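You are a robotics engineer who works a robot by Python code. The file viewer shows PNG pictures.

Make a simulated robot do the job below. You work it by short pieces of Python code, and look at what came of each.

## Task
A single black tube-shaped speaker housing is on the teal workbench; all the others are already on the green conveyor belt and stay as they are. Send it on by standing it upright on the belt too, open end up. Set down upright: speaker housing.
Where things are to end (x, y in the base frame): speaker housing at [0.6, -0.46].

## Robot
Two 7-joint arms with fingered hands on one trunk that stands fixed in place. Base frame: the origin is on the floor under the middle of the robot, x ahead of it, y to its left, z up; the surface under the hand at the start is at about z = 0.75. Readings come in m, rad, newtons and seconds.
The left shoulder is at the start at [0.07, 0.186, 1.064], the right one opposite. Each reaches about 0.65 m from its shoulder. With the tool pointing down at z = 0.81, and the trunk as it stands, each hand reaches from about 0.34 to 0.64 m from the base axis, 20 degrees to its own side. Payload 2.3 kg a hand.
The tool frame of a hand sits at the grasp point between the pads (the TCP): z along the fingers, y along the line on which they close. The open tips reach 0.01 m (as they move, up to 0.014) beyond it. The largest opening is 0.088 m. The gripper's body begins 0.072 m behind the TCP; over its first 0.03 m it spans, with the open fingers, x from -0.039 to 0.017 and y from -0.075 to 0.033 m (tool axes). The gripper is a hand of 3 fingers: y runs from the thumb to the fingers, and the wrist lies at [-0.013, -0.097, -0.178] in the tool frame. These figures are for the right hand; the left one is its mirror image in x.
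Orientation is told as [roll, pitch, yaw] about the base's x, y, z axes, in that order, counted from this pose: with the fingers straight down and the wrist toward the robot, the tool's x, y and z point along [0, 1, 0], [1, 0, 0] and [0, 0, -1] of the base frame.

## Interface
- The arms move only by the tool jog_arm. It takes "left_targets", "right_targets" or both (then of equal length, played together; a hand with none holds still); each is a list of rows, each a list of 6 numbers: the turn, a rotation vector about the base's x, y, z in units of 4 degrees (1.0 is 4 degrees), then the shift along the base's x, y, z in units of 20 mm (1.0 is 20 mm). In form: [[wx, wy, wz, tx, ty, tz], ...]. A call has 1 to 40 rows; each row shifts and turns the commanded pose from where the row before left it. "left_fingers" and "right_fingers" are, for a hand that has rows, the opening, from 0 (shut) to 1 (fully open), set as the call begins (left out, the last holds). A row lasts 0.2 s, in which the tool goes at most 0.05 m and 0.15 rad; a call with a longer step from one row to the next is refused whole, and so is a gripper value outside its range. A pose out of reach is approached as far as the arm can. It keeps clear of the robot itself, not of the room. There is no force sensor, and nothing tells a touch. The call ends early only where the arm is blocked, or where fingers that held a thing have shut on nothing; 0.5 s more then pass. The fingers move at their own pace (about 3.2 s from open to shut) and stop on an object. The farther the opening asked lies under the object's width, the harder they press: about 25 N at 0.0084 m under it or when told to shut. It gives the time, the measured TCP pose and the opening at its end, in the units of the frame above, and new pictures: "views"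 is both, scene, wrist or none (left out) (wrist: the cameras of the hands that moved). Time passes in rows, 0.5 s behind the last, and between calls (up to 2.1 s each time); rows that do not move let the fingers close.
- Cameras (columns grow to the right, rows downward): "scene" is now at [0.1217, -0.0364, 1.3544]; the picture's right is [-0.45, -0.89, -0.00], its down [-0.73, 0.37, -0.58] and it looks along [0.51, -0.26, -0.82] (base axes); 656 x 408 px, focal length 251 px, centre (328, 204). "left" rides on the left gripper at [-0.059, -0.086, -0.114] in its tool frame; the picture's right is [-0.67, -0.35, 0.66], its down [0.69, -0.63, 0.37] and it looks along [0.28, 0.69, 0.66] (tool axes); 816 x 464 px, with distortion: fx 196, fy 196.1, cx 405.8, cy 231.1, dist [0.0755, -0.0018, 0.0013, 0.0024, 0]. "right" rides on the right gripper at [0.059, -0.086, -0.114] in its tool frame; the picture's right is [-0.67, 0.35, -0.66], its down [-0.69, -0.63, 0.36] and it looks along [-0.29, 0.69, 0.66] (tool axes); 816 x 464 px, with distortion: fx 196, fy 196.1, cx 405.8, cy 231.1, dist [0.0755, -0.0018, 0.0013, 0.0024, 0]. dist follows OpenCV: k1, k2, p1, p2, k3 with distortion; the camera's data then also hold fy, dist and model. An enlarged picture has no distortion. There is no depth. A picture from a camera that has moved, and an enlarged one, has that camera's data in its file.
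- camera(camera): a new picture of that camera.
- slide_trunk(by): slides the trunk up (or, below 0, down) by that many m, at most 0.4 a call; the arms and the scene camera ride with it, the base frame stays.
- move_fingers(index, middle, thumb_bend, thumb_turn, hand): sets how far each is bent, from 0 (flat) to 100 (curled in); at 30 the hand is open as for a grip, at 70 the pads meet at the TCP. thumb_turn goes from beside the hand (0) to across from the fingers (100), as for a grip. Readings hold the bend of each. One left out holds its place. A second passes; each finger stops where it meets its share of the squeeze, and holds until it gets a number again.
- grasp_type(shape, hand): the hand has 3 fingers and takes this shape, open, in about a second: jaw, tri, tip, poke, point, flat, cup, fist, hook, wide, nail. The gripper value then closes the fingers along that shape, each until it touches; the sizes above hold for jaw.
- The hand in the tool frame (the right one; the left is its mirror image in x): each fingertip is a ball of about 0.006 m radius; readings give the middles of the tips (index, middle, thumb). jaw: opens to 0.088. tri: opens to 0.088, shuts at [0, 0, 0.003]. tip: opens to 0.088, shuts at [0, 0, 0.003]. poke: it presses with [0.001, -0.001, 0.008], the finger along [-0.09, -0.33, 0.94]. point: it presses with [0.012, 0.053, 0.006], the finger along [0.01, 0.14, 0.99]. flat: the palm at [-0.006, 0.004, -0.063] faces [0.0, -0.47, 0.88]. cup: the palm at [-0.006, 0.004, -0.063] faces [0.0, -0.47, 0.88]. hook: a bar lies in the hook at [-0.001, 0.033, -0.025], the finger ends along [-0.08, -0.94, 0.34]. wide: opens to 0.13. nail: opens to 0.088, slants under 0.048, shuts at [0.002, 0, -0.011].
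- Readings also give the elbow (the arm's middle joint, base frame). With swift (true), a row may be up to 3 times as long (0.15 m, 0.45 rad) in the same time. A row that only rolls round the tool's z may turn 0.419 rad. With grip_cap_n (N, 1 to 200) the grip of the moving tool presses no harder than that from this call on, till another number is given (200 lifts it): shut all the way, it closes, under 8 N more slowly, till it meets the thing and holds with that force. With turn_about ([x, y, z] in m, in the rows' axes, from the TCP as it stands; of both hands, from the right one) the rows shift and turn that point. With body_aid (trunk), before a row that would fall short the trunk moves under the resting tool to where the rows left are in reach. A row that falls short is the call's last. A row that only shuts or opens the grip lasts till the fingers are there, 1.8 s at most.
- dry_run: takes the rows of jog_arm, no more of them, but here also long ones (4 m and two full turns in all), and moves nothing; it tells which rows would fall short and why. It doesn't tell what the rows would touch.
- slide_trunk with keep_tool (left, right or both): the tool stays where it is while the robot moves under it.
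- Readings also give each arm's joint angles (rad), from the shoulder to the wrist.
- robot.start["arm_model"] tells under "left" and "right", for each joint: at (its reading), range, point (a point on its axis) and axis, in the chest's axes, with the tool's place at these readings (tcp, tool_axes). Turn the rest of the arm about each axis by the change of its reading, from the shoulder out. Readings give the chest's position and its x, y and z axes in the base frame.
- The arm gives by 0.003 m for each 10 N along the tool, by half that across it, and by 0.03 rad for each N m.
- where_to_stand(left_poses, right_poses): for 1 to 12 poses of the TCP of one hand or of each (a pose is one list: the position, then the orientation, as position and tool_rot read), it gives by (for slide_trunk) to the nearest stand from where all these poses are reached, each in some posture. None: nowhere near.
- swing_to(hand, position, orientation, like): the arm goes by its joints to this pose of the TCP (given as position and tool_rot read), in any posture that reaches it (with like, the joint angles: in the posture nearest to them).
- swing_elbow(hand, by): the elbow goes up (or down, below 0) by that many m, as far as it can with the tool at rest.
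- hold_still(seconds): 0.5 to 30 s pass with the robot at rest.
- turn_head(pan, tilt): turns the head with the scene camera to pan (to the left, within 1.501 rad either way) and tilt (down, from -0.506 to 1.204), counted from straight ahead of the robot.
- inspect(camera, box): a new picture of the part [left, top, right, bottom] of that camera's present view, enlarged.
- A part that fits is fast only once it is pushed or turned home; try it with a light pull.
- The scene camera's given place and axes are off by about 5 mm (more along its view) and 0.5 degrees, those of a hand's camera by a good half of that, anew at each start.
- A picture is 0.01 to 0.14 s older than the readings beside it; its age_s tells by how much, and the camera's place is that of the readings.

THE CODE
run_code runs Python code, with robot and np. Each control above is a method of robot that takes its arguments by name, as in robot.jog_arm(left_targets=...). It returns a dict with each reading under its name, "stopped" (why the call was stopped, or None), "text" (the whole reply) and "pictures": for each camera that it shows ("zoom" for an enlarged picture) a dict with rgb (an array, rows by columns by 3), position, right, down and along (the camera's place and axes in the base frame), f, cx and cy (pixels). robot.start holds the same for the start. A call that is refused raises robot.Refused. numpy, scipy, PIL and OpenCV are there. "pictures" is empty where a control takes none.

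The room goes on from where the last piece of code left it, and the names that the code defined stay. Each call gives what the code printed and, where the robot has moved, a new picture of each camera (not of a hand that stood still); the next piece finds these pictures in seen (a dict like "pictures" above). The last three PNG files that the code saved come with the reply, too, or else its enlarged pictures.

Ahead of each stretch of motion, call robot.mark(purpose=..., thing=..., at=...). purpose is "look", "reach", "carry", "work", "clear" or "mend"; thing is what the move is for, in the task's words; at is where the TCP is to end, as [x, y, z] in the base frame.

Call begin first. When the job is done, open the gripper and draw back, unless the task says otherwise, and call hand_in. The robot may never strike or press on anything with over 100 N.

Request:
begin()

```text
The code runs in /workdir/runs/start0.
t: 0.0
left_position: [0.3995, -0.0697, 0.9617]
left_tool_rot: [-0.001, -0.001, 0.001]
left_opening: 0.0877
left_shape: jaw
left_bend: [30.0, 30.0, 30.0, 97.0]
left_fingertips: [[-0.0054, 0.0493, 0.002], [0.0091, 0.0495, 0.0024], [-0.0003, -0.0497, 0.0008]]
left_joint angles: [2.152, -0.059, 1.307, 1.592, 1.496, 1.311, -1.471]
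left_elbow: [0.2657, 0.1496, 1.1858]
right_position: [0.24, -0.3685, 1.0605]
right_tool_rot: [0.002, 0.001, 0.0]
right_opening: 0.0877
right_shape: jaw
right_bend: [30.0, 30.0, 30.0, 97.0]
right_fingertips: [[0.0051, 0.0487, 0.0023], [-0.0088, 0.0502, 0.0027], [-0.0001, -0.0499, 0.001]]
right_joint angles: [2.695, -0.164, -1.632, 2.04, -2.051, 1.482, 1.272]
right_elbow: [0.1659, -0.1728, 1.2711]
trunk travel left (down, up): [-0.622, 0.218]
chest position: [0.0044, -0.0015, 1.0645]
chest axes: [[1.0, 0.0, -0.0038], [0.0, 1.0, 0.0022], [0.0038, -0.0022, 1.0]]
head pan, tilt: [-0.464, 0.953]
at 0 s; pictures: scene, right, left
```

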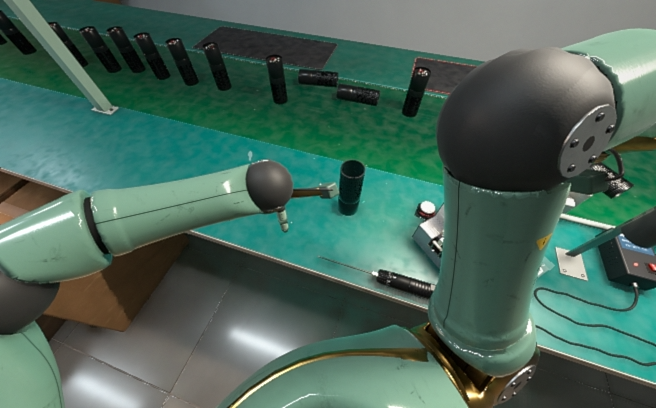

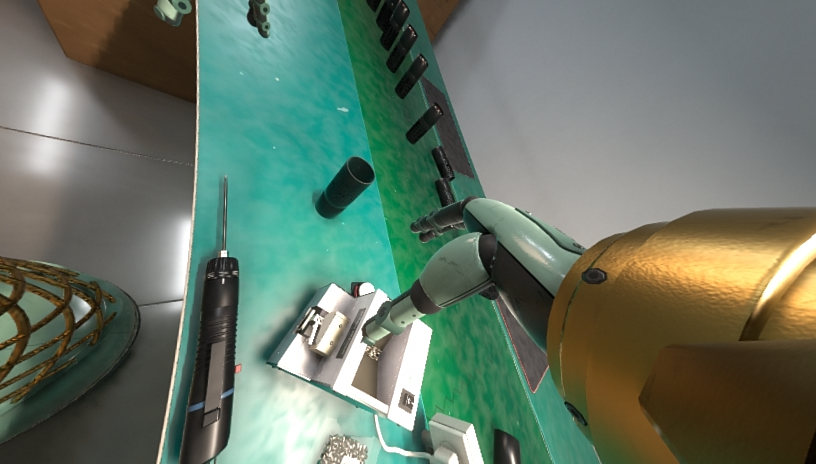

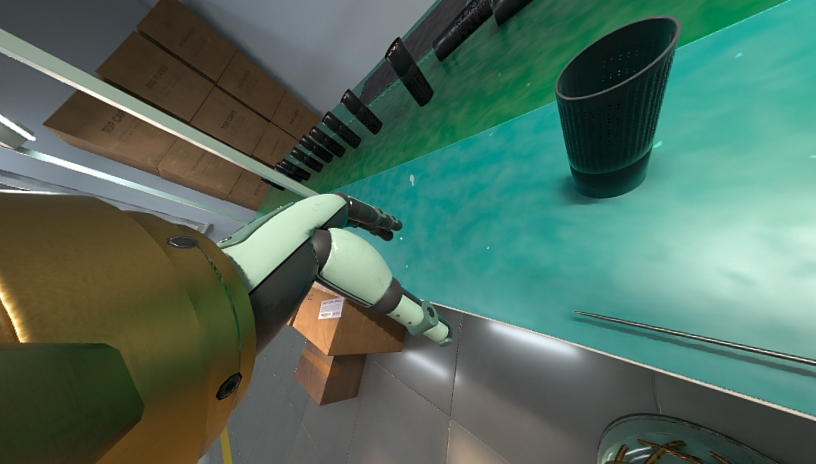

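```python
import numpy as np, cv2
from PIL import Image
print(robot.start.keys())
for k,p in robot.start['pictures'].items():
    print(k,{a:(b if a!='rgb' else b.shape) for a,b in p.items()})
print(robot.start['arm_model'])
z1=robot.inspect(camera='scene',box=[310,145,400,225])['pictures']['zoom']
z2=robot.inspect(camera='scene',box=[250,40,470,200])['pictures']['zoom']
z3=robot.inspect(camera='right',box=[295,140,395,230])['pictures']['zoom']
for z in (z1,z2,z3): print({a:(b if a!='rgb' else b.shape) for a,b in z.items()})
```

```text
dict_keys(['stopped', 'text', 't', 'left_position', 'left_tool_rot', 'left_opening', 'left_shape', 'left_bend', 'left_fingertips', 'left_joint angles', 'left_elbow', 'right_position', 'right_tool_rot', 'right_opening', 'right_shape', 'right_bend', 'right_fingertips', 'right_joint angles', 'right_elbow', 'trunk travel left (down, up)', 'chest position', 'chest axes', 'head pan, tilt', 'pictures', 'arm_model'])
scene {'position': array([ 0.1217, -0.0364,  1.3544]), 'right': array([-4.484e-01, -8.938e-01, -3.000e-04]), 'down': array([-0.7311,  0.367 , -0.5751]), 'along': array([ 0.5141, -0.2577, -0.8181]), 'f': 251.4, 'cx': 328.0, 'cy': 204.0, 'age_s': 0.124, 'rgb': (408, 656, 3)}
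right {'position': array([ 0.1554, -0.3086,  1.175 ]), 'right': array([ 0.3496, -0.6707,  0.6541]), 'down': array([-0.6293, -0.6853, -0.3665]), 'along': array([ 0.6941, -0.2835, -0.6617]), 'f': 196.0, 'cx': 405.8, 'cy': 231.1, 'fy': 196.1, 'dist': array([ 0.0755, -0.0018,  0.0013,  0.0024,  0.    ]), 'model': 'radial', 'age_s': 0.118, 'rgb': (464, 816, 3)}
left {'position': array([ 0.3153, -0.1282,  1.077 ]), 'right': array([-0.3512, -0.6693, -0.6547]), 'down': array([-0.6289,  0.6867, -0.3645]), 'along': array([ 0.6936,  0.2837, -0.6621]), 'f': 196.0, 'cx': 405.8, 'cy': 231.1, 'fy': 196.1, 'dist': array([ 0.0755, -0.0018,  0.0013,  0.0024,  0.    ]), 'model': 'radial', 'age_s': 0.122, 'rgb': (464, 816, 3)}
{'left': {'at': [2.15269, -0.06021, 1.30655, 1.59087, 1.49557, 1.31057, -1.47131], 'range': [[-1.15192, 2.96706], [-0.40143, 2.56563], [-2.56563, 2.56563], [0.03491, 2.51327], [-2.86234, 2.86234], [-2.00713, 2.00713], [-3.00197, 3.00197]], 'point': [[0.066, 0.1345, -0.0003], [0.066, 0.1883, -0.0004], [0.1231, 0.1842, 0.0374], [0.2585, 0.1526, 0.1201], [0.2831, 0.0857, 0.1152], [0.2945, -0.0526, 0.0781], [0.3279, -0.0528, 0.0344]], 'axis': [[0.0, -1.0, 0.0022], [-0.5528, 0.0018, 0.8333], [-0.8318, 0.0589, -0.5519], [0.5467, 0.259, -0.7963], [-0.0793, 0.9627, 0.2587], [0.7901, -0.0975, 0.6051], [-0.6077, 0.0038, 0.7941]], 'slides': [False, False, False, False, False, False, False], 'tcp': [0.3927, -0.066, -0.099], 'tool_axes': [[0.0009, 1.0, -0.004], [1.0, -0.0009, 0.0074], [0.0074, -0.0041, -1.0]]}, 'right': {'at': [2.69409, -0.16424, -1.63258, 2.03942, -2.05129, 1.48178, 1.27269], 'range': [[-1.15192, 2.96706], [-0.40143, 2.56563], [-2.56563, 2.56563], [0.03491, 2.51327], [-2.86234, 2.86234], [-2.00713, 2.00713], [-3.00197, 3.00197]], 'point': [[0.066, -0.1299, 0.0003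], [0.066, -0.1836, 0.0004], [0.0951, -0.1723, 0.0615], [0.1632, -0.1684, 0.2082], [0.16, -0.2397, 0.2118], [0.1344, -0.3765, 0.1765], [0.1678, -0.3767, 0.1328]], 'axis': [[0.0, -1.0, 0.0022], [0.9031, -0.0009, -0.4293], [0.4236, 0.1655, 0.8906], [0.9058, -0.0618, -0.4193], [-0.1785, -0.9529, -0.2452], [0.7595, -0.2919, 0.5813], [0.6072, -0.0025, -0.7946]], 'slides': [False, False, False, False, False, False, False], 'tcp': [0.2325, -0.3644, -0.0007], 'tool_axes': [[0.0, 1.0, -0.0032], [1.0, 0.0, 0.0067], [0.0067, -0.0032, -1.0]]}}
{'position': array([ 0.1217, -0.0364,  1.3544]), 'right': array([-4.484e-01, -8.938e-01, -3.000e-04]), 'down': array([-0.7311,  0.367 , -0.5751]), 'along': array([ 0.5141, -0.2577, -0.8181]), 'f': 1282.3, 'cx': 190.3, 'cy': 300.9, 'age_s': 0.124, 'rgb': (408, 656, 3)}
{'position': array([ 0.1217, -0.0364,  1.3544]), 'right': array([-4.484e-01, -8.938e-01, -3.000e-04]), 'down': array([-0.7311,  0.367 , -0.5751]), 'along': array([ 0.5141, -0.2577, -0.8181]), 'f': 641.1, 'cx': 246.4, 'cy': 418.2, 'age_s': 0.124, 'rgb': (408, 656, 3)}
{'position': array([ 0.1554, -0.3086,  1.175 ]), 'right': array([ 0.3496, -0.6707,  0.6541]), 'down': array([-0.6293, -0.6853, -0.3665]), 'along': array([ 0.6941, -0.2835, -0.6617]), 'f': 1014.0, 'cx': 716.8, 'cy': 464.6, 'age_s': 0.118, 'rgb': (459, 816, 3)}
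at 0 s; pictures: 002_zoom.png, 003_zoom.png, 004_zoom.png
```

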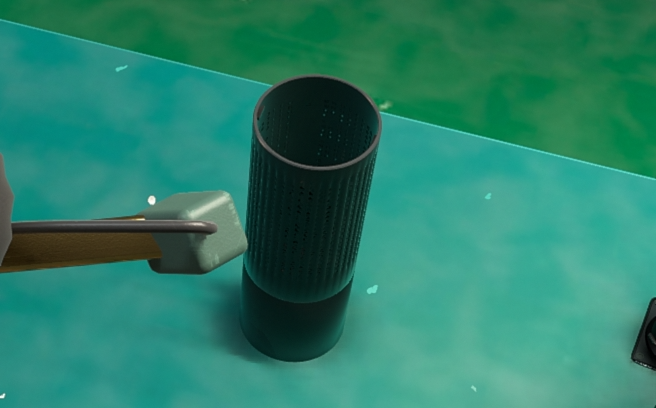

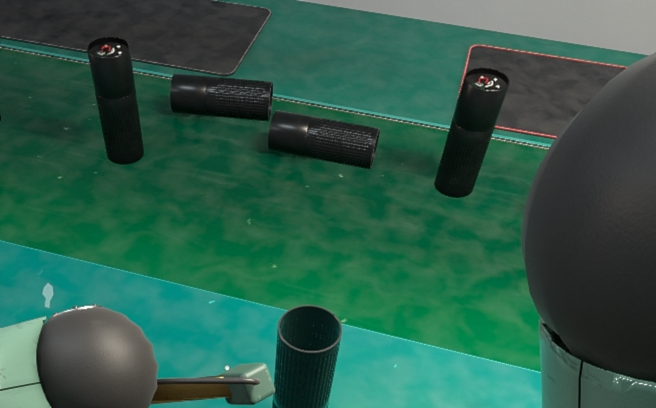

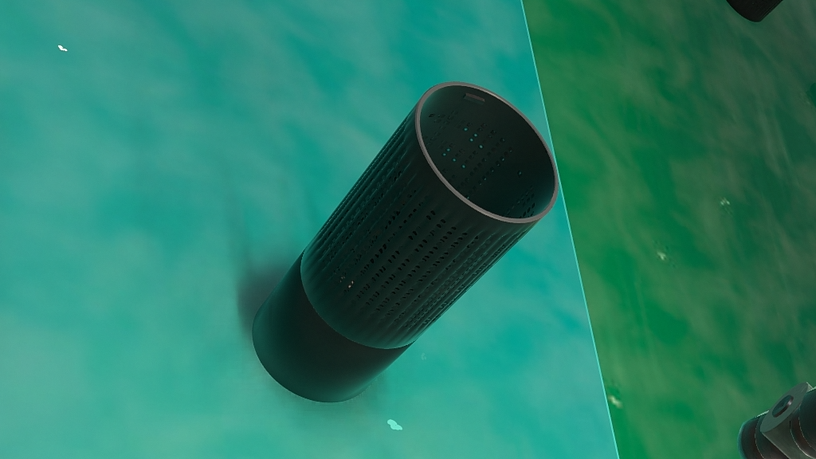

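```python
z4=robot.inspect(camera='left',box=[530,0,710,210])['pictures']['zoom']
z5=robot.inspect(camera='scene',box=[255,45,345,110])['pictures']['zoom']
z6=robot.inspect(camera='scene',box=[335,55,445,125])['pictures']['zoom']
for z in (z4,z5,z6): print({a:(b if a!='rgb' else b.shape) for a,b in z.items()})
```

```text
{'position': array([ 0.3153, -0.1282,  1.077 ]), 'right': array([-0.3512, -0.6693, -0.6547]), 'down': array([-0.6289,  0.6867, -0.3645]), 'along': array([ 0.6936,  0.2837, -0.6621]), 'f': 473.3, 'cx': -48.1, 'cy': 504.6, 'age_s': 0.122, 'rgb': (459, 816, 3)}
{'position': array([ 0.1217, -0.0364,  1.3544]), 'right': array([-4.484e-01, -8.938e-01, -3.000e-04]), 'down': array([-0.7311,  0.367 , -0.5751]), 'along': array([ 0.5141, -0.2577, -0.8181]), 'f': 1578.2, 'cx': 503.8, 'cy': 998.0, 'age_s': 0.124, 'rgb': (408, 656, 3)}
{'position': array([ 0.1217, -0.0364,  1.3544]), 'right': array([-4.484e-01, -8.938e-01, -3.000e-04]), 'down': array([-0.7311,  0.367 , -0.5751]), 'along': array([ 0.5141, -0.2577, -0.8181]), 'f': 1465.5, 'cx': -33.4, 'cy': 868.5, 'age_s': 0.124, 'rgb': (408, 656, 3)}
at 0 s; pictures: 005_zoom.png, 006_zoom.png, 007_zoom.png
```

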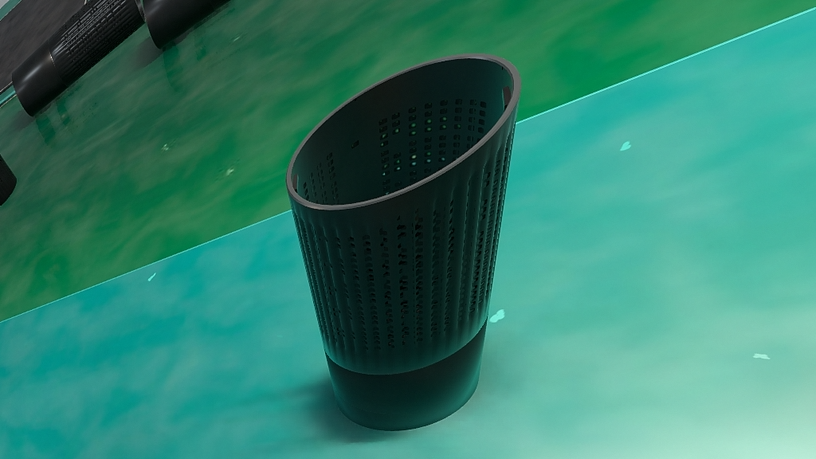

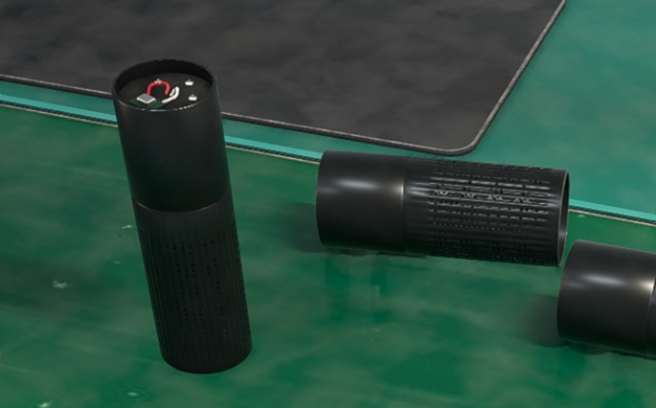

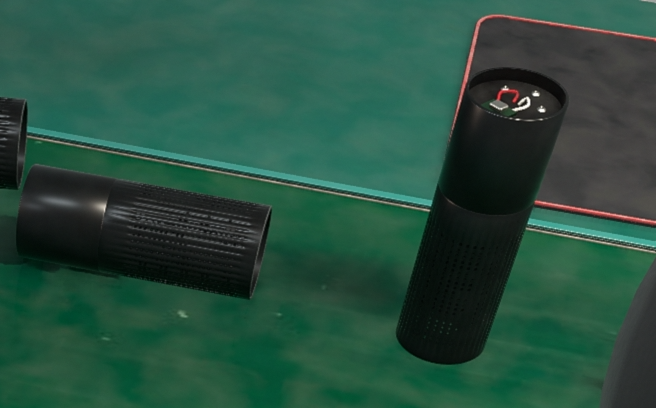

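```python
from scipy.optimize import least_squares
from scipy.spatial.transform import Rotation as Rot
def ray(p,u,v):
    if p.get('dist') is not None:
        K=np.array([[p['f'],0,p['cx']],[0,p.get('fy',p['f']),p['cy']],[0,0,1]])
        x,y=cv2.undistortPoints(np.array([[[u,v]]],float),K,np.array(p['dist']))[0,0]
    else:
        x=(u-p['cx'])/p['f']; y=(v-p['cy'])/p['f']
    d=p['right']*x+p['down']*y+p['along']
    return d/np.linalg.norm(d)
def onz(p,u,v,z):
    d=ray(p,u,v); return p['position']+d*(z-p['position'][2])/d[2]
def proj(p,P):
    P=np.atleast_2d(P)-p['position']
    c=np.stack([P@p['right'],P@p['down'],P@p['along']],1)
    if p.get('dist') is not None:
        K=np.array([[p['f'],0,p['cx']],[0,p.get('fy',p['f']),p['cy']],[0,0,1]])
        return cv2.projectPoints(c,np.zeros(3),np.zeros(3),K,np.array(p['dist']))[0][:,0]
    return np.stack([p['cx']+p['f']*c[:,0]/c[:,2],p['cy']+p['f']*c[:,1]/c[:,2]],1)
rim={0:(z1,[(252,120),(317,74),(382,122),(316,170),(270,88),(365,90),(270,153),(364,155)]),
     1:(z3,[(415,117),(452,82),(558,182),(520,223),(500,97),(540,138),(470,204),(432,165)]),
     2:(z4,[(287,180),(320,210),(521,85),(475,54),(400,73),(330,117),(400,194),(480,147)])}
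foot={0:(z1,[(293,361),(260,350),(330,349)]),1:(z3,[(330,402),(290,391),(262,364),(253,335)]),2:(z4,[(390,431),(350,419),(440,421),(470,398)])}
def res(x):
    cx,cy,zt,r,zb,rb=x; out=[]
    for p,pts in rim.values():
        for u,v in pts:
            P=onz(p,u,v,zt); out.append(np.hypot(P[0]-cx,P[1]-cy)-r)
    for p,pts in foot.values():
        for u,v in pts:
            P=onz(p,u,v,zb); out.append(np.hypot(P[0]-cx,P[1]-cy)-rb)
    return np.array(out)
s=least_squares(res,[0.45,-0.27,0.88,0.03,0.75,0.03]); print(s.x, np.round(s.fun*1000,1))
for k,(p,pts) in rim.items():
    for zt in (0.87,0.88,0.89):
        Q=np.array([onz(p,u,v,zt) for u,v in pts])
        f=least_squares(lambda x:np.hypot(Q[:,0]-x[0],Q[:,1]-x[1])-x[2],[.45,-.27,.03]); print(k,zt,f.x.round(4))
sc=robot.start['pictures']['scene']; rc=robot.start['pictures']['right']; lc=robot.start['pictures']['left']
print(proj(sc,[0.6,-0.46,0.75]),proj(rc,[0.6,-0.46,0.75]),proj(lc,[0.6,-0.46,0.75]))
print('belt edge',onz(z1,0,20,.75),onz(z1,656,180,.75),onz(z3,522,0,.75),onz(z3,618,459,.75),onz(z4,0,321,.75),onz(z4,816,8,.75))
print('others',onz(z5,205,350,.75),onz(z6,440,340,.75),onz(z6,20,215,.778),onz(z6,260,250,.778),onz(z5,320,200,.778),onz(z5,565,215,.778))
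```

```text
[ 0.46658222 -0.27789495  0.90748249  0.03048071  0.76243926  0.04164366] [ 1.7  2.  -1.2 -1.3  2.   1.1  0.2 -2.9 -1.  -0.5  0.9  0.4  0.1 -0.4
 -1.2 -1.8 -2.1  0.5  3.   1.2 -1.4 -3.7  1.6  2.9 -0.7 -1.  -5.4 -1.1
  1.9  0.9 -2.7  4.4 -1.1  4.5  0.4]
0 0.87 [ 0.4981 -0.2978  0.0332]
0 0.88 [ 0.4903 -0.2924  0.0325]
0 0.89 [ 0.4825 -0.287   0.0318]
1 0.87 [ 0.511  -0.2744  0.0343]
1 0.88 [ 0.4993 -0.2755  0.0331]
1 0.89 [ 0.4877 -0.2766  0.032 ]
2 0.87 [ 0.4962 -0.3116  0.0373]
2 0.88 [ 0.4874 -0.3027  0.0355]
2 0.89 [ 0.4787 -0.2939  0.0337]
[[376.62934313 157.37394565]] [[399.2914389  224.81899616]] [[641.6745074   30.39038129]]
belt edge [ 0.7686523  -0.21582312  0.75      ] [ 0.4541124  -0.52444462  0.75      ] [ 0.78337852 -0.19927327  0.75      ] [ 0.54521078 -0.43453868  0.75      ] [ 0.81749803 -0.15643181  0.75      ] [ 0.47321497 -0.49595026  0.75      ]
others [ 1.05563237 -0.28480855  0.75      ] [ 0.74797693 -0.70806222  0.75      ] [ 0.96709324 -0.50223406  0.778     ] [ 0.85579849 -0.62891374  0.778     ] [ 1.14490489 -0.40717854  0.778     ] [ 1.05149225 -0.54968095  0.778     ]
at 0 s; pictures: none, as the robot has not moved
```

```python
def sil(z,poly=None):
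    im=z['rgb'].astype(float)
    g=cv2.GaussianBlur(im,(0,0),0.8)
    return g
def draw(z,x,name,scale=1.5):
    cx,cy,zt,r,zb,rb=x
    im=cv2.resize(z['rgb'],None,fx=scale,fy=scale,interpolation=cv2.INTER_CUBIC).copy()
    im=(255*(im/255.)**0.6).astype(np.uint8)
    a=np.linspace(0,2*np.pi,60)
    for zz,rr in((zt,r),(zb,rb)):
        for u,v in proj(z,np.stack([cx+rr*np.cos(a),cy+rr*np.sin(a),zz+0*a],1)):
            cv2.circle(im,(int(round((u+.5)*scale-.5)),int(round((v+.5)*scale-.5))),1,(255,0,0),-1)
    Image.fromarray(im).save(name)
s2=least_squares(lambda x:res([*x,x[3]]),[0.45,-0.27,0.88,0.03,0.75]); print(s2.x, np.round(s2.fun*1000,1))
x=[*s2.x,s2.x[3]]
draw(z1,x,'a.png');draw(z3,x,'b.png');draw(z4,x,'c.png')
```

```text
[ 0.46578138 -0.27751751  0.90818199  0.0304896   0.74237807] [ 1.8  2.2 -1.4 -1.5  2.2  1.1  0.1 -3.2 -1.5 -1.   1.2  0.7 -0.2 -0.4
 -1.1 -2.  -1.9  0.6  2.5  0.8 -1.6 -3.7  1.5  2.6 -3.3 -1.2 -4.4 -0.3
 -0.6 -1.1 -1.6  4.2  1.1  5.3  4.3]
at 0 s; pictures: a.png, b.png, c.png
```

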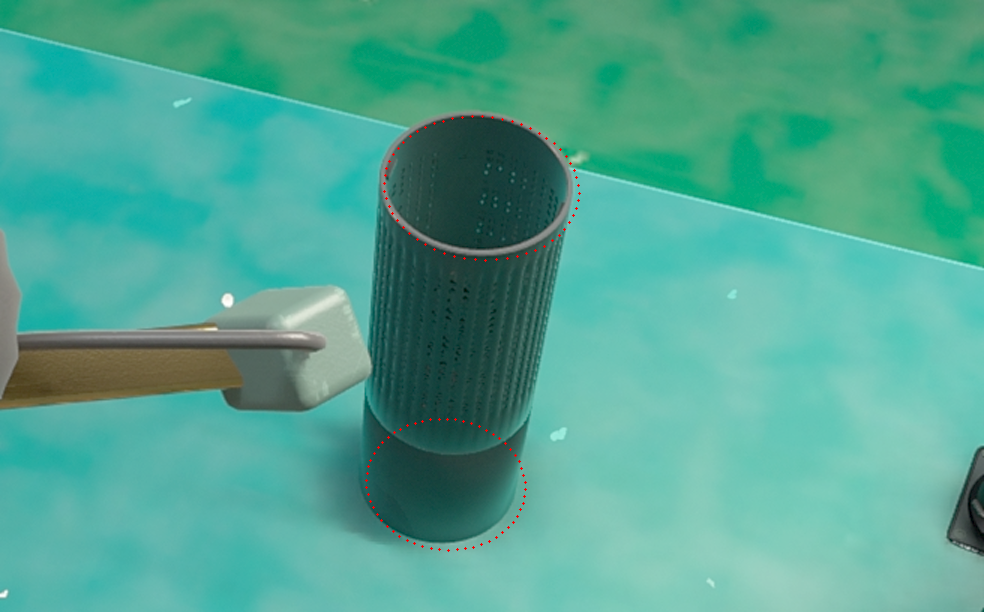

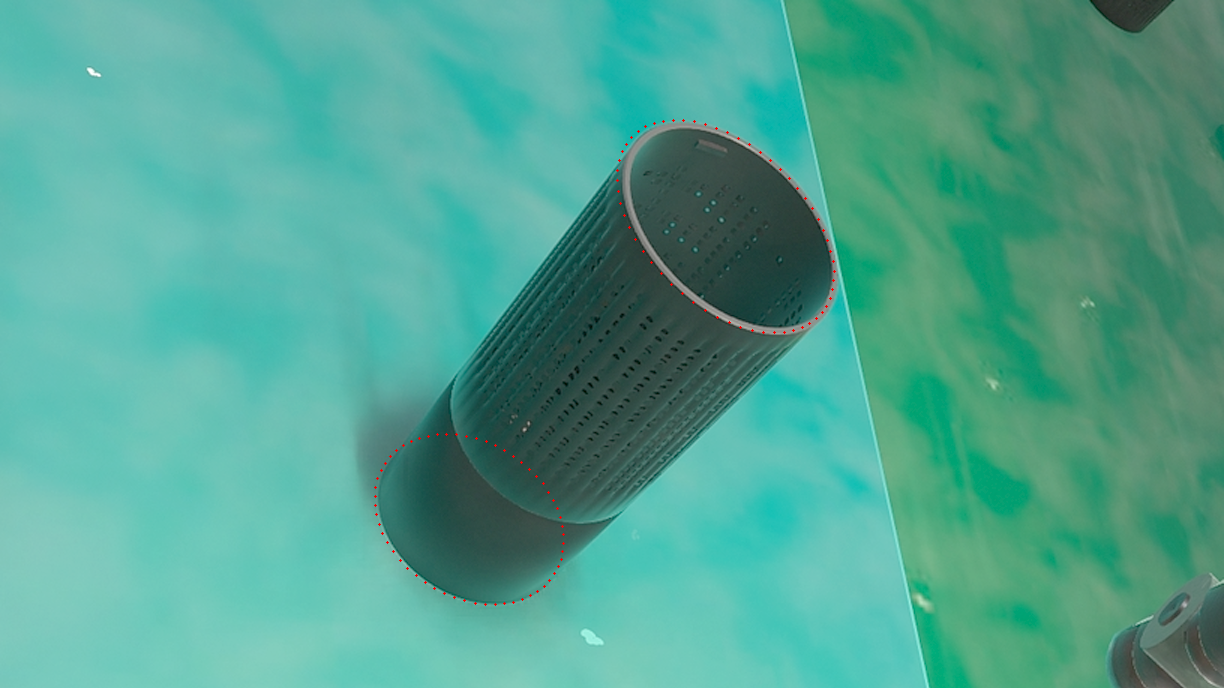

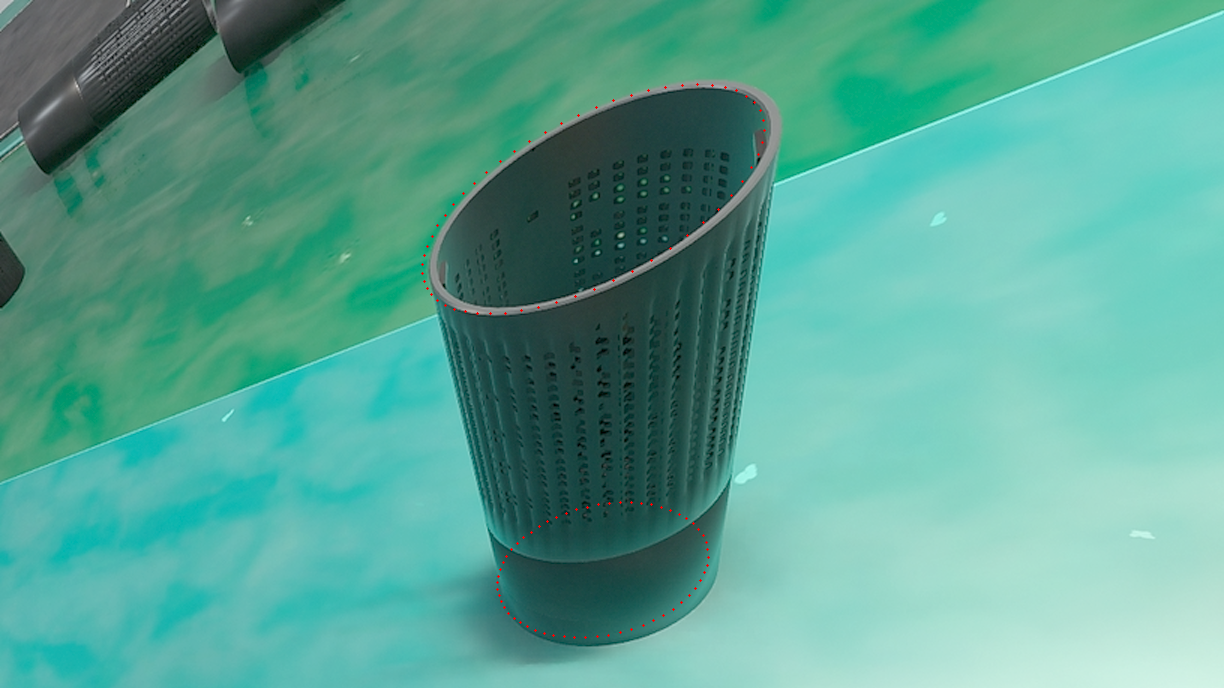

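```python
def tri(obs):
    A=np.zeros((3,3));b=np.zeros(3)
    for p,u,v in obs:
        d=ray(p,u,v);M=np.eye(3)-np.outer(d,d);A+=M;b+=M@p['position']
    P=np.linalg.solve(A,b)
    return P.round(4),[round(float(np.linalg.norm(np.cross(P-p['position'],ray(p,u,v))))*1000,1) for p,u,v in obs]
print(tri([(z1,372,289),(z3,394,425),(z4,498,316)]))
print(tri([(z1,372,289),(z3,394,425)]))
print(tri([(z1,372,289),(z4,498,316)]))
print(tri([(z3,394,425),(z4,498,316)]))
print(tri([(z1,488,196),(z4,626,146)]))
print(tri([(z1,473,388),(z4,761,356)]))
print(tri([(z1,121,68),(z4,152,277)]))
print('belt',tri([(z1,386,104),(z3,615,401)]))
print('belt',tri([(z4,228,172),(z3,661,255)]))
print('belt',tri([(z4,166,147),(z3,725,202)]))
z7=robot.inspect(camera='right',box=[250,260,450,440])['pictures']['zoom']
z8=robot.inspect(camera='scene',box=[330,170,480,310])['pictures']['zoom']
z9=robot.inspect(camera='right',box=[340,170,600,360])['pictures']['zoom']
```

```text
(array([ 0.4613, -0.3289,  0.7433]), [4.1, 1.5, 4.2])
(array([ 0.4688, -0.3311,  0.7353]), [1.1, 1.1])
(array([ 0.443 , -0.3085,  0.7798]), [2.3, 2.3])
(array([ 0.4587, -0.3294,  0.744 ]), [2.4, 2.4])
(array([ 0.4775, -0.4131,  0.7644]), [3.3, 3.3])
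(array([ 0.3694, -0.3273,  0.7712]), [1.5, 1.5])
(array([ 0.7544, -0.2978,  0.6815]), [1.1, 1.1])
belt (array([ 0.5936, -0.4176,  0.735 ]), [1.4, 1.4])
belt (array([ 0.7162, -0.3817,  0.7397]), [1.6, 1.6])
belt (array([ 0.8158, -0.3942,  0.7412]), [2.2, 2.2])
at 0 s; pictures: 008_zoom.png, 009_zoom.png, 010_zoom.png
```

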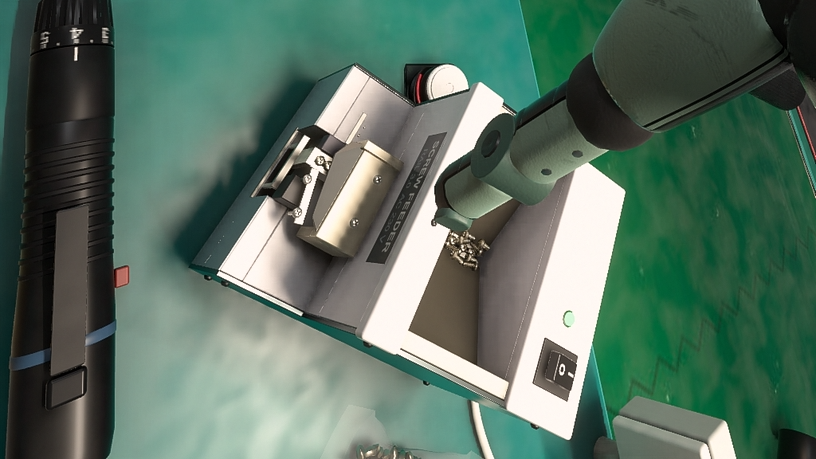

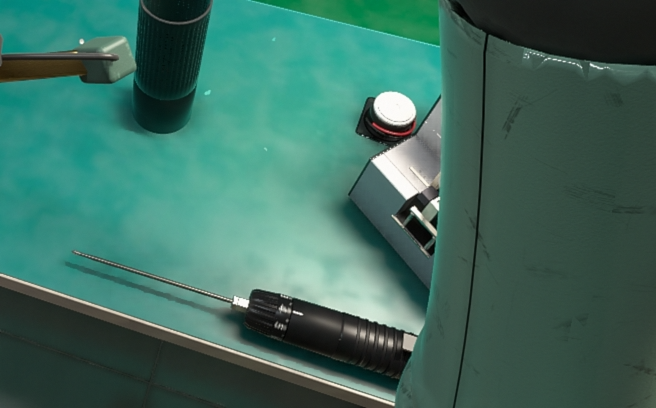

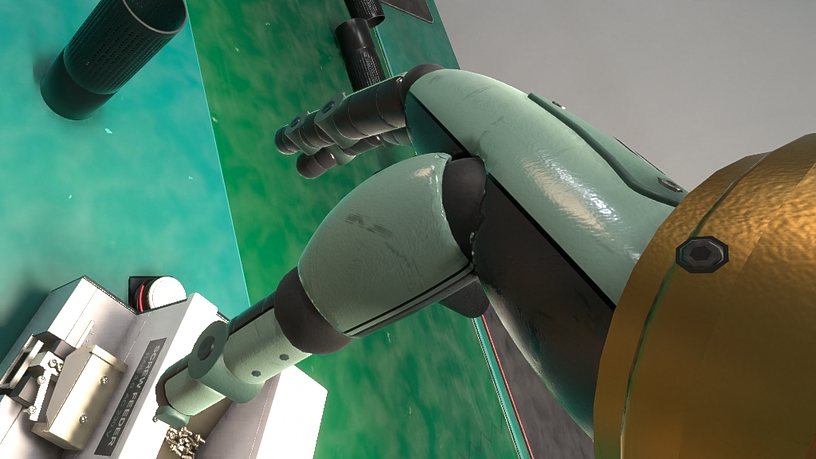

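```python
print('feeder',tri([(z8,349,196),(z7,318,82)]),tri([(z8,370,160),(z7,357,64)]),'speaker driver',tri([(z8,395,107),(z7,447,82)]))
print(onz(z7,190,267,.755),onz(z7,535,425,.75))
for h in (.87,.9):
    print(h,[onz(z7,u,v,h).round(3) for u,v in [(480,83),(362,335),(570,438),(625,188)]])
print('driver',onz(z8,75,253,.765),onz(z8,260,310,.765),onz(z8,400,350,.765),'bench edge',onz(z8,0,275,.75),onz(z8,390,400,.75))
R0=np.array([[0,1,0],[1,0,0],[0,0,-1]],float).T
def Rtool(rpy): return Rot.from_euler('xyz',rpy).as_matrix()@R0
def rpy_of(R): return Rot.from_matrix(R@R0.T).as_euler('xyz')
def side(head,pitch):
    h,p=np.radians([head,pitch])
    z=np.array([np.cos(h)*np.cos(p),np.sin(h)*np.cos(p),-np.sin(p)])
    y=np.array([np.sin(h),-np.cos(h),0]); return np.stack([np.cross(y,z),y,z],1)
def rows_from(poses):
    out=[]
    for (p0,Ra),(p1,Rb) in zip(poses[:-1],poses[1:]):
        out.append([*(Rot.from_matrix(Rb@Ra.T).as_rotvec()/np.radians(4)),*((np.array(p1)-np.array(p0))/0.02)])
    return [[float(a) for a in r] for r in out]
am=robot.start['arm_model']['right']
Cp=np.array(robot.start['chest position']);Ca=np.array(robot.start['chest axes']).T
def fk(q,am=am,dz=0):
    R=np.eye(3);t=np.zeros(3);pts=[]
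    for i in range(7):
        p=np.array(am['point'][i]);a=np.array(am['axis'][i]);a=a/np.linalg.norm(a)
        pts.append(R@p+t)
        Ri=Rot.from_rotvec(a*(q[i]-am['at'][i])).as_matrix()
        t=R@(p-Ri@p)+t;R=R@Ri
    P=R@np.array(am['tcp'])+t
    return Ca@P+Cp+[0,0,dz],Ca@R@np.array(am['tool_axes']).T,np.array(pts)@Ca.T+Cp+[0,0,dz]
print(fk(am['at']))
p0=np.array(robot.start['right_position']);Rs=Rtool(robot.start['right_tool_rot'])
for h1,h2,pi in [(30,5,0),(30,5,20),(30,5,30),(30,10,45),(15,5,30),(0,0,30)]:
    Ra,Rb=side(h1,pi),side(h2,pi)
    G=np.array([.466,-.278,.865]);T=np.array([.6,-.46,.865])
    r=robot.dry_run(right_targets=rows_from([(p0,Rs),(G-Ra[:,2]*.08,Ra),(G,Ra),(G+[0,0,.04],Ra),(T+[0,0,.04],Rb),(T,Rb),(T-Rb[:,2]*.08,Rb)]))
    print(h1,h2,pi,r['text'])
```

```text
feeder (array([ 0.306 , -0.3887,  0.7344]), [0.9, 0.9]) (array([ 0.3079, -0.3905,  0.7992]), [0.1, 0.1]) speaker driver (array([ 0.3524, -0.4651,  0.7741]), [0.1, 0.1])
[ 0.17459181 -0.39261297  0.755     ] [ 0.19688247 -0.67904379  0.75      ]
0.87 [array([ 0.319, -0.448,  0.87 ]), array([ 0.18 , -0.456,  0.87 ]), array([ 0.188, -0.602,  0.87 ]), array([ 0.33 , -0.593,  0.87 ])]
0.9 [array([ 0.303, -0.434,  0.9  ]), array([ 0.177, -0.441,  0.9  ]), array([ 0.185, -0.573,  0.9  ]), array([ 0.313, -0.565,  0.9  ])]
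driver [ 0.35901982 -0.12788126  0.765     ] [ 0.24629443 -0.2418246   0.765     ] [ 0.16951608 -0.3229834   0.765     ] bench edge [ 0.3758098  -0.06371794  0.75      ] [ 0.14381775 -0.29799124  0.75      ]
(array([ 0.23689734, -0.36589846,  1.06211482]), array([[-1.21600000e-05,  1.00002546e+00,  2.90000000e-03],
       [ 1.00000704e+00, -1.47400000e-05, -1.00000000e-03],
       [-1.00000000e-03,  2.90000000e-03, -1.00003250e+00]]), array([[ 0.07040114, -0.13140066,  1.06426342],
       [ 0.07040152, -0.18510088,  1.06424528],
       [ 0.0997337 , -0.1739353 ,  1.12525956],
       [ 0.16839116, -0.17035804,  1.27170936],
       [ 0.16520484, -0.24166596,  1.27516466],
       [ 0.1394707 , -0.3783883 ,  1.23966098],
       [ 0.17270464, -0.37849216,  1.19583362]]))
30 5 0 right hand would fall short: row 5, 6 (row 5: the arm is stretched; short by 0.006 m and 0.0 rad; another posture of the arm reaches the last pose; with body_aid the robot looks for a place from which the rows are in reach)
right fingertips at the last pose, as now bent (base frame): [[0.526, -0.515, 0.87], [0.527, -0.516, 0.856], [0.516, -0.416, 0.865]]
30 5 20 every row is in reach
right fingertips at the last pose, as now bent (base frame): [[0.532, -0.514, 0.897], [0.528, -0.516, 0.883], [0.521, -0.416, 0.892]]
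30 5 30 every row is in reach
right fingertips at the last pose, as now bent (base frame): [[0.539, -0.514, 0.909], [0.533, -0.515, 0.896], [0.527, -0.415, 0.905]]
30 10 45 every row is in reach
right fingertips at the last pose, as now bent (base frame): [[0.557, -0.517, 0.924], [0.548, -0.519, 0.914], [0.536, -0.42, 0.921]]
15 5 30 right hand would fall short: row 1, 2 (row 1: joint 4 at its end (1 is at the shoulder); short by 0.114 m and 0.785 rad; another posture of the arm reaches the last pose; with body_aid the robot looks for a place from which the rows are in reach)
right fingertips at the last pose, as now bent (base frame): [[0.539, -0.514, 0.909], [0.533, -0.515, 0.896], [0.527, -0.415, 0.905]]
0 0 30 right hand would fall short: row 1, 2, 3, 4 (row 1: joint 4 at its end (1 is at the shoulder); short by 0.15 m and 1.134 rad; another posture of the arm reaches the last pose; with body_aid the robot looks for a place from which the rows are in reach)
right fingertips at the last pose, as now bent (base frame): [[0.534, -0.508, 0.909], [0.528, -0.509, 0.896], [0.531, -0.409, 0.905]]
at 0 s; pictures: scene
```

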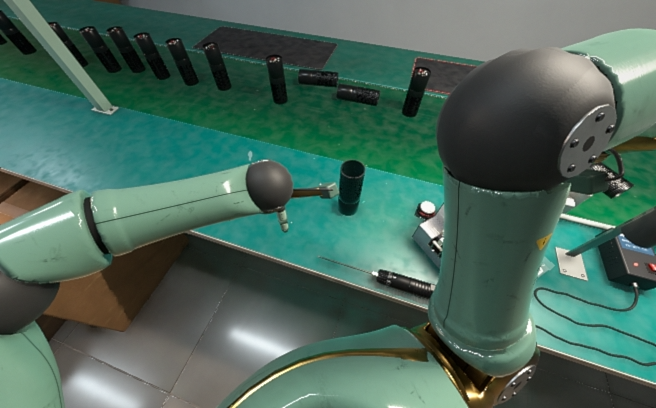

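```python
from scipy.spatial.transform import Slerp
def ease(n,a=0.3):
    t=(np.arange(n)+.5)/n; v=np.minimum(1,np.minimum(t,1-t)/a); s=np.r_[0,np.cumsum(v)]; return s/s[-1]
def bez(P,s):
    P=[np.array(p,float) for p in P]
    while len(P)>1: P=[(1-s)*a+s*b for a,b in zip(P[:-1],P[1:])]
    return P[0]
def slerp(Ra,Rb,s): return Rot.from_rotvec(s*Rot.from_matrix(Rb@Ra.T).as_rotvec()).as_matrix()@Ra
Rg,Rp=side(30,25),side(4,25)
G=np.array([.466,-.278,.865]);T=np.array([.6,-.46,.865])
pre=G-Rg[:,2]*.075
poses=[(bez([p0,pre-Rg[:,2]*.07,pre],s),slerp(Rs,Rg,s)) for s in ease(15,.25)]
rows=rows_from(poses)
print(np.max([np.linalg.norm(r[:3])*np.radians(4) for r in rows]),np.max([np.linalg.norm(r[3:])*.02 for r in rows]))
tips=np.array(robot.start['right_fingertips'])
for p,R in poses[-7:]:
    Q=p+tips@R.T; print(p.round(3),(np.hypot(Q[:,0]-G[0],Q[:,1]-G[1])-.036).round(3))
d=robot.dry_run(right_targets=rows+rows_from([(pre,Rg),(G,Rg),(G+[0,0,.04],Rg),(T+[0,0,.04],Rp),(T-[0,0,.006],Rp),(T-Rp[:,2]*.1,Rp)]))
print(d['text'])
if d['text'].startswith('every row'):
    robot.mark(purpose='reach',thing='speaker housing',at=[float(a) for a in G])
    r1=robot.jog_arm(right_targets=rows,right_fingers=1.0,views='both'); print(r1['text'])
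```

```text
0.13338583648590657 0.02663268746312701
[ 0.359 -0.334  0.932] [0.069 0.079 0.111]
[ 0.372 -0.329  0.921] [0.062 0.072 0.094]
[ 0.384 -0.324  0.912] [0.056 0.064 0.078]
[ 0.395 -0.319  0.904] [0.051 0.058 0.064]
[ 0.402 -0.315  0.9  ] [0.047 0.053 0.054]
[ 0.406 -0.313  0.897] [0.045 0.05  0.049]
[ 0.407 -0.312  0.897] [0.044 0.05  0.048]
every row is in reach
right fingertips at the last pose, as now bent (base frame): [[0.516, -0.514, 0.911], [0.511, -0.516, 0.898], [0.506, -0.416, 0.907]]
t: 4.0
left_position: [0.3998, -0.0698, 0.9615]
left_tool_rot: [0.001, 0.001, -0.001]
left_opening: 0.0877
left_shape: jaw
left_bend: [30.0, 30.0, 30.0, 97.0]
left_fingertips: [[-0.0054, 0.0493, 0.002], [0.0091, 0.0495, 0.0024], [-0.0003, -0.0497, 0.0008]]
left_joint angles: [2.154, -0.059, 1.307, 1.593, 1.496, 1.311, -1.471]
left_elbow: [0.2657, 0.1496, 1.1858]
right_position: [0.4062, -0.3116, 0.8981]
right_tool_rot: [1.127, 0.002, -1.049]
right_opening: 0.0874
right_shape: jaw
right_bend: [30.0, 30.0, 30.0, 97.0]
right_fingertips: [[0.0051, 0.0487, 0.0023], [-0.0088, 0.0502, 0.0027], [-0.0001, -0.0499, 0.001]]
right_joint angles: [2.269, 0.485, -0.489, 2.361, -0.503, 1.431, 1.29]
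right_elbow: [0.2363, -0.3032, 1.1729]
right joints allow a turn about the tool's z of: [4.014, -5.236]
trunk travel left (down, up): [-0.622, 0.218]
chest position: [0.0046, -0.0022, 1.0638]
chest axes: [[1.0, 0.0, -0.0045], [0.0, 1.0, 0.0026], [0.0045, -0.0026, 1.0]]
head pan, tilt: [-0.464, 0.953]
at 4 s; pictures: scene, right
```

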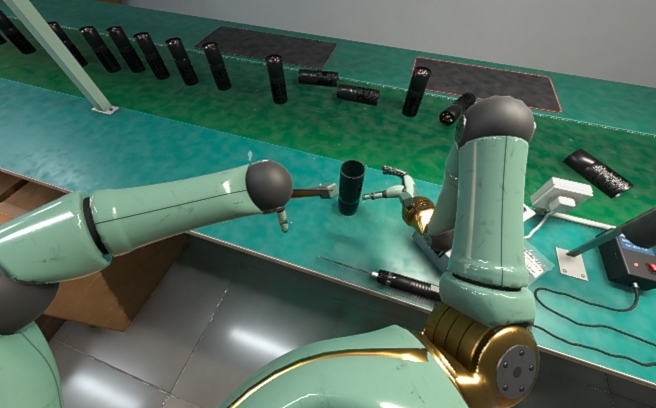

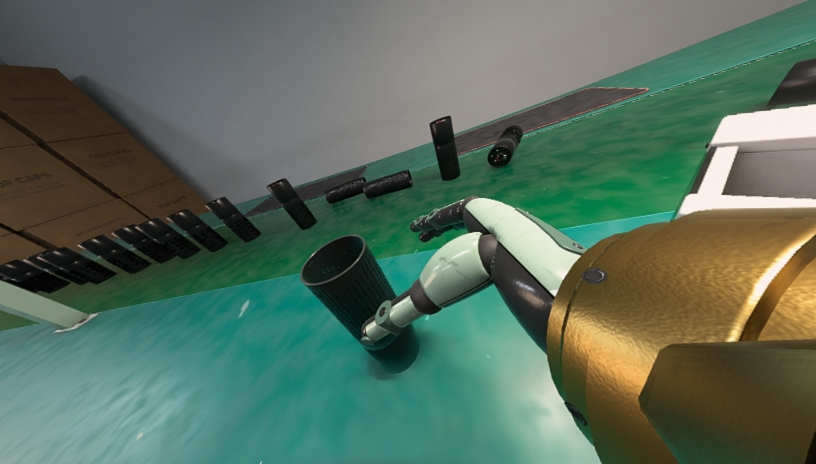

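```python
w1=robot.inspect(camera='right',box=[280,200,470,385])['pictures']['zoom']
w2=robot.inspect(camera='scene',box=[325,145,430,225])['pictures']['zoom']
w3=robot.inspect(camera='right',box=[290,225,380,295])['pictures']['zoom']
def draw2(z,x,name,r,scale=1):
    draw(z,x,name,scale); im=np.array(Image.open(name))
    Q=np.array(r['right_position'])+np.array(r['right_fingertips'])@Rtool(r['right_tool_rot']).T
    for P,(u,v) in zip(Q,proj(z,Q)):
        cv2.circle(im,(int(round(u*scale)),int(round(v*scale))),int(scale*.006*z['f']/((P-z['position'])@z['along'])),(255,255,0),1)
    Image.fromarray(im).save(name)
draw2(w1,x,'a.png',r1);draw2(w2,x,'b.png',r1);draw2(w3,x,'c.png',r1)
```

```text
at 4 s; pictures: a.png, b.png, c.png
```

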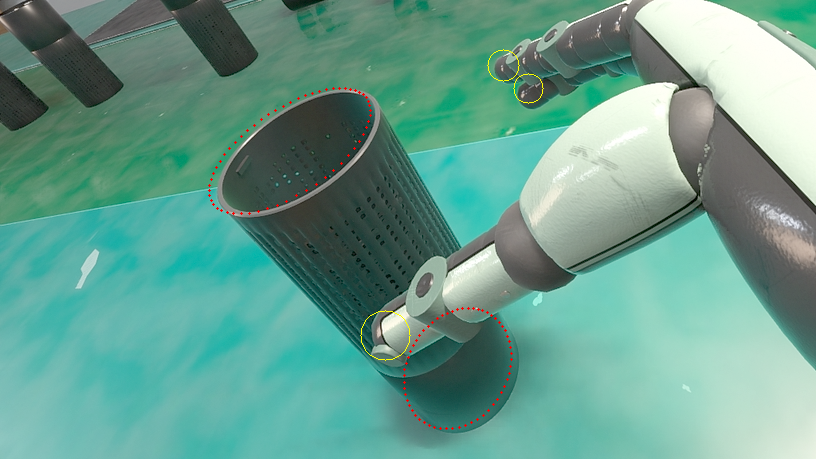

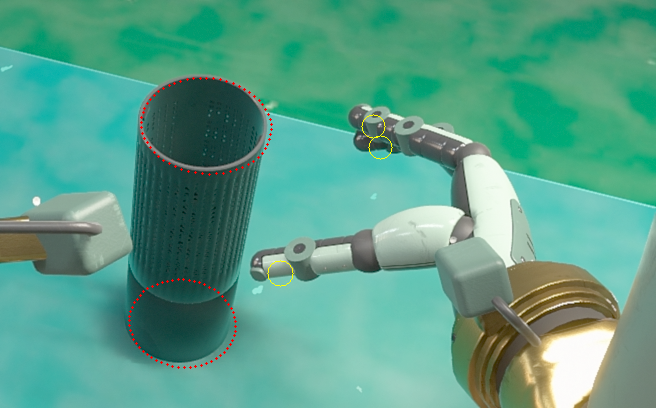

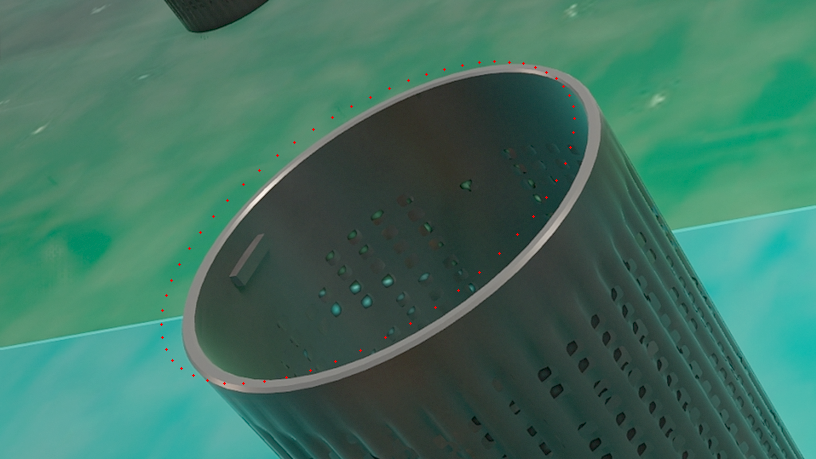

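```python
rimobs=[('s',)+rim[0],('r',)+rim[1],('l',)+rim[2],('r',w3,[(183,325),(190,362),(212,384),(270,393),(400,355),(500,288),(570,207),(602,122),(585,85),(520,64),(450,74),(340,127),(260,192),(207,257)])]
footobs=[('s',)+foot[0],('r',)+foot[1],('l',)+foot[2],('r',w1,[(455,434),(425,424),(490,420),(512,390),(519,360)])]
Q=np.array(r1['right_position'])+np.array(r1['right_fingertips'])@Rtool(r1['right_tool_rot']).T
tipobs=[('r',w1,Q[0],(507,69)),('r',w1,Q[1],(533,93)),('s',w2,Q[0],(361,116)),('s',w2,Q[1],(366,139)),('s',w2,Q[2],(264,264))]
specks=[[('s',z1,372,289),('r',z3,394,425),('l',z4,498,316),('r',w1,538,299)],[('s',z1,473,388),('l',z4,761,356),('r',w1,686,388)],[('s',z1,488,196),('l',z4,626,146)]]
bspecks=[[('s',z1,386,104),('r',z3,615,401)],[('l',z4,228,172),('r',z3,661,255),('r',w3,657,100)],[('l',z4,166,147),('r',z3,725,202),('r',w3,572,11)]]
def adj(p,e):
    B=np.stack([p['right'],p['down'],p['along']],1);B2=B@Rot.from_rotvec(e[3:]).as_matrix()
    q=dict(p);q['position']=p['position']+B@e[:3];q['right'],q['down'],q['along']=B2.T;return q
def res2(v):
    cx,cy,zt,r,zb,zbelt=v[:6];E={'s':v[6:12],'r':v[12:18],'l':v[18:24]};o=[]
    for obs,zz in((rimobs,zt),(footobs,zb)):
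        for c,p,pts in obs:
            q=adj(p,E[c])
            for u,w in pts:
                P=onz(q,u,w,zz);o.append((np.hypot(P[0]-cx,P[1]-cy)-r)/.001)
    for c,p,P,uv in tipobs:
        q=adj(p,E[c]);o+=list((proj(q,P)[0]-uv)/2)
    for S,zz in((specks,zb),(bspecks,zbelt)):
        for s_ in S:
            Ps=np.array([onz(adj(p,E[c]),u,w,zz) for c,p,u,w in s_]);o+=list(((Ps-Ps.mean(0))[:,:2]/.002).ravel())
    for c,k in(('s',1),('r',.6),('l',.6)):
        o+=list(E[c][:3]/(.004*k))+list(E[c][3:]/(.007*k))
    return np.array(o)
s3=least_squares(res2,np.r_[x[:5],.745,np.zeros(18)],x_scale=.001)
print(s3.x[:6].round(4),np.sqrt(np.diag(np.linalg.inv(s3.jac.T@s3.jac)))[:6].round(4));print(s3.x[6:].reshape(3,6).round(4));print(s3.fun.round(1))
```

```text
[ 0.4573 -0.277   0.9128  0.0297  0.7496  0.7488] [0.0014 0.0007 0.0013 0.0002 0.0021 0.0037]
[[ 0.0038  0.0003  0.0001 -0.0068  0.0041 -0.0022]
 [-0.0023 -0.0018 -0.0022 -0.0041 -0.0014 -0.0044]
 [ 0.0034 -0.0014 -0.0008  0.0019  0.0003 -0.0017]]
[ 0.3  0.1  0.6  0.7 -0.5  1.1  0.5 -0.2  0.2  0.2 -0.1 -0.3  0.  -1.2
 -1.2 -1.1  0.3  0.3 -0.3  0.2 -0.  -0.6 -0.8 -0.7 -0.3 -0.1  0.1  0.
  0.4  0.4  0.   0.5  0.4  0.2  0.6  0.1 -0.4 -0.4 -0.  -0.3 -0.  -0.4
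 -0.1 -0.  -0.2  0.5  0.2  0.5  0.1  0.3  0.8 -0.  -0.4  0.1  1.2 -0.4
  0.3 -0.9 -0.4  0.6  0.5 -0.5  1.   0.  -0.1  0.2 -0.   0.1 -0.2 -0.
  0.2 -0.2 -0.2  0.3 -0.2  0.   0.3 -0.3  0.1  0.1 -0.1 -0.1  0.3 -0.3
 -0.3  0.3  0.3 -0.  -0.1 -0.1 -0.2  0.1 -0.2 -0.5  0.4 -0.1 -0.1  0.6
  0.9  0.1  0.  -1.   0.6 -0.3 -0.9 -0.8 -0.9 -1.  -0.3 -1.   1.4 -0.6
 -0.3  0.5  0.1 -0.4]
at 4 s; pictures: none, as the robot has not moved
```

```python
C0=s3.x[:6].copy()
G=np.array([C0[0],C0[1],.868])-np.array([np.cos(np.radians(30)),np.sin(np.radians(30)),0])*.001
robot.mark(purpose='reach',thing='speaker housing',at=[float(a) for a in G])
rows=rows_from([(bez([pre,G-Rg[:,2]*.035,G],s),Rg) for s in ease(6,.3)])
r2=robot.jog_arm(right_targets=rows);print(r2['stopped'],r2['right_position'],r2['right_tool_rot'])
if r2['stopped'] is None:
    r3=robot.jog_arm(right_targets=[[0]*6],right_fingers=0.0,grip_cap_n=18,views='both');print(r3['text'])
    w4=robot.inspect(camera='scene',box=[320,145,425,225])['pictures']['zoom']
    w5=robot.inspect(camera='right',box=[300,150,520,420])['pictures']['zoom']
```

```text
None [0.4558, -0.2771, 0.8677] [1.131, 0.001, -1.049]
t: 7.5
left_position: [0.3998, -0.0696, 0.9616]
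left_tool_rot: [0.001, 0.001, 0.001]
left_opening: 0.0877
left_shape: jaw
left_bend: [30.0, 30.0, 30.0, 97.0]
left_fingertips: [[-0.0054, 0.0493, 0.002], [0.0091, 0.0495, 0.0024], [-0.0003, -0.0497, 0.0008]]
left_joint angles: [2.155, -0.059, 1.307, 1.593, 1.497, 1.312, -1.47]
left_elbow: [0.2657, 0.1496, 1.1858]
right_position: [0.4558, -0.2751, 0.869]
right_tool_rot: [1.128, 0.002, -1.048]
right_opening: 0.0527
right_shape: jaw
right_bend: [46.0, 45.0, 47.0, 99.0]
right_fingertips: [[0.0045, 0.0327, 0.0029], [-0.0087, 0.0326, 0.0031], [-0.0003, -0.0334, 0.0029]]
right_joint angles: [2.087, 0.414, -0.19, 2.18, -0.257, 1.354, 1.225]
right_elbow: [0.2608, -0.2823, 1.1453]
right joints allow a turn about the tool's z of: [3.84, -4.014]
trunk travel left (down, up): [-0.622, 0.218]
chest position: [0.005, -0.0018, 1.0638]
chest axes: [[1.0, 0.0, -0.0049], [0.0, 1.0, 0.0022], [0.0049, -0.0022, 1.0]]
head pan, tilt: [-0.464, 0.953]
at 8 s; pictures: scene, right, 026_zoom.png, 027_zoom.png
```

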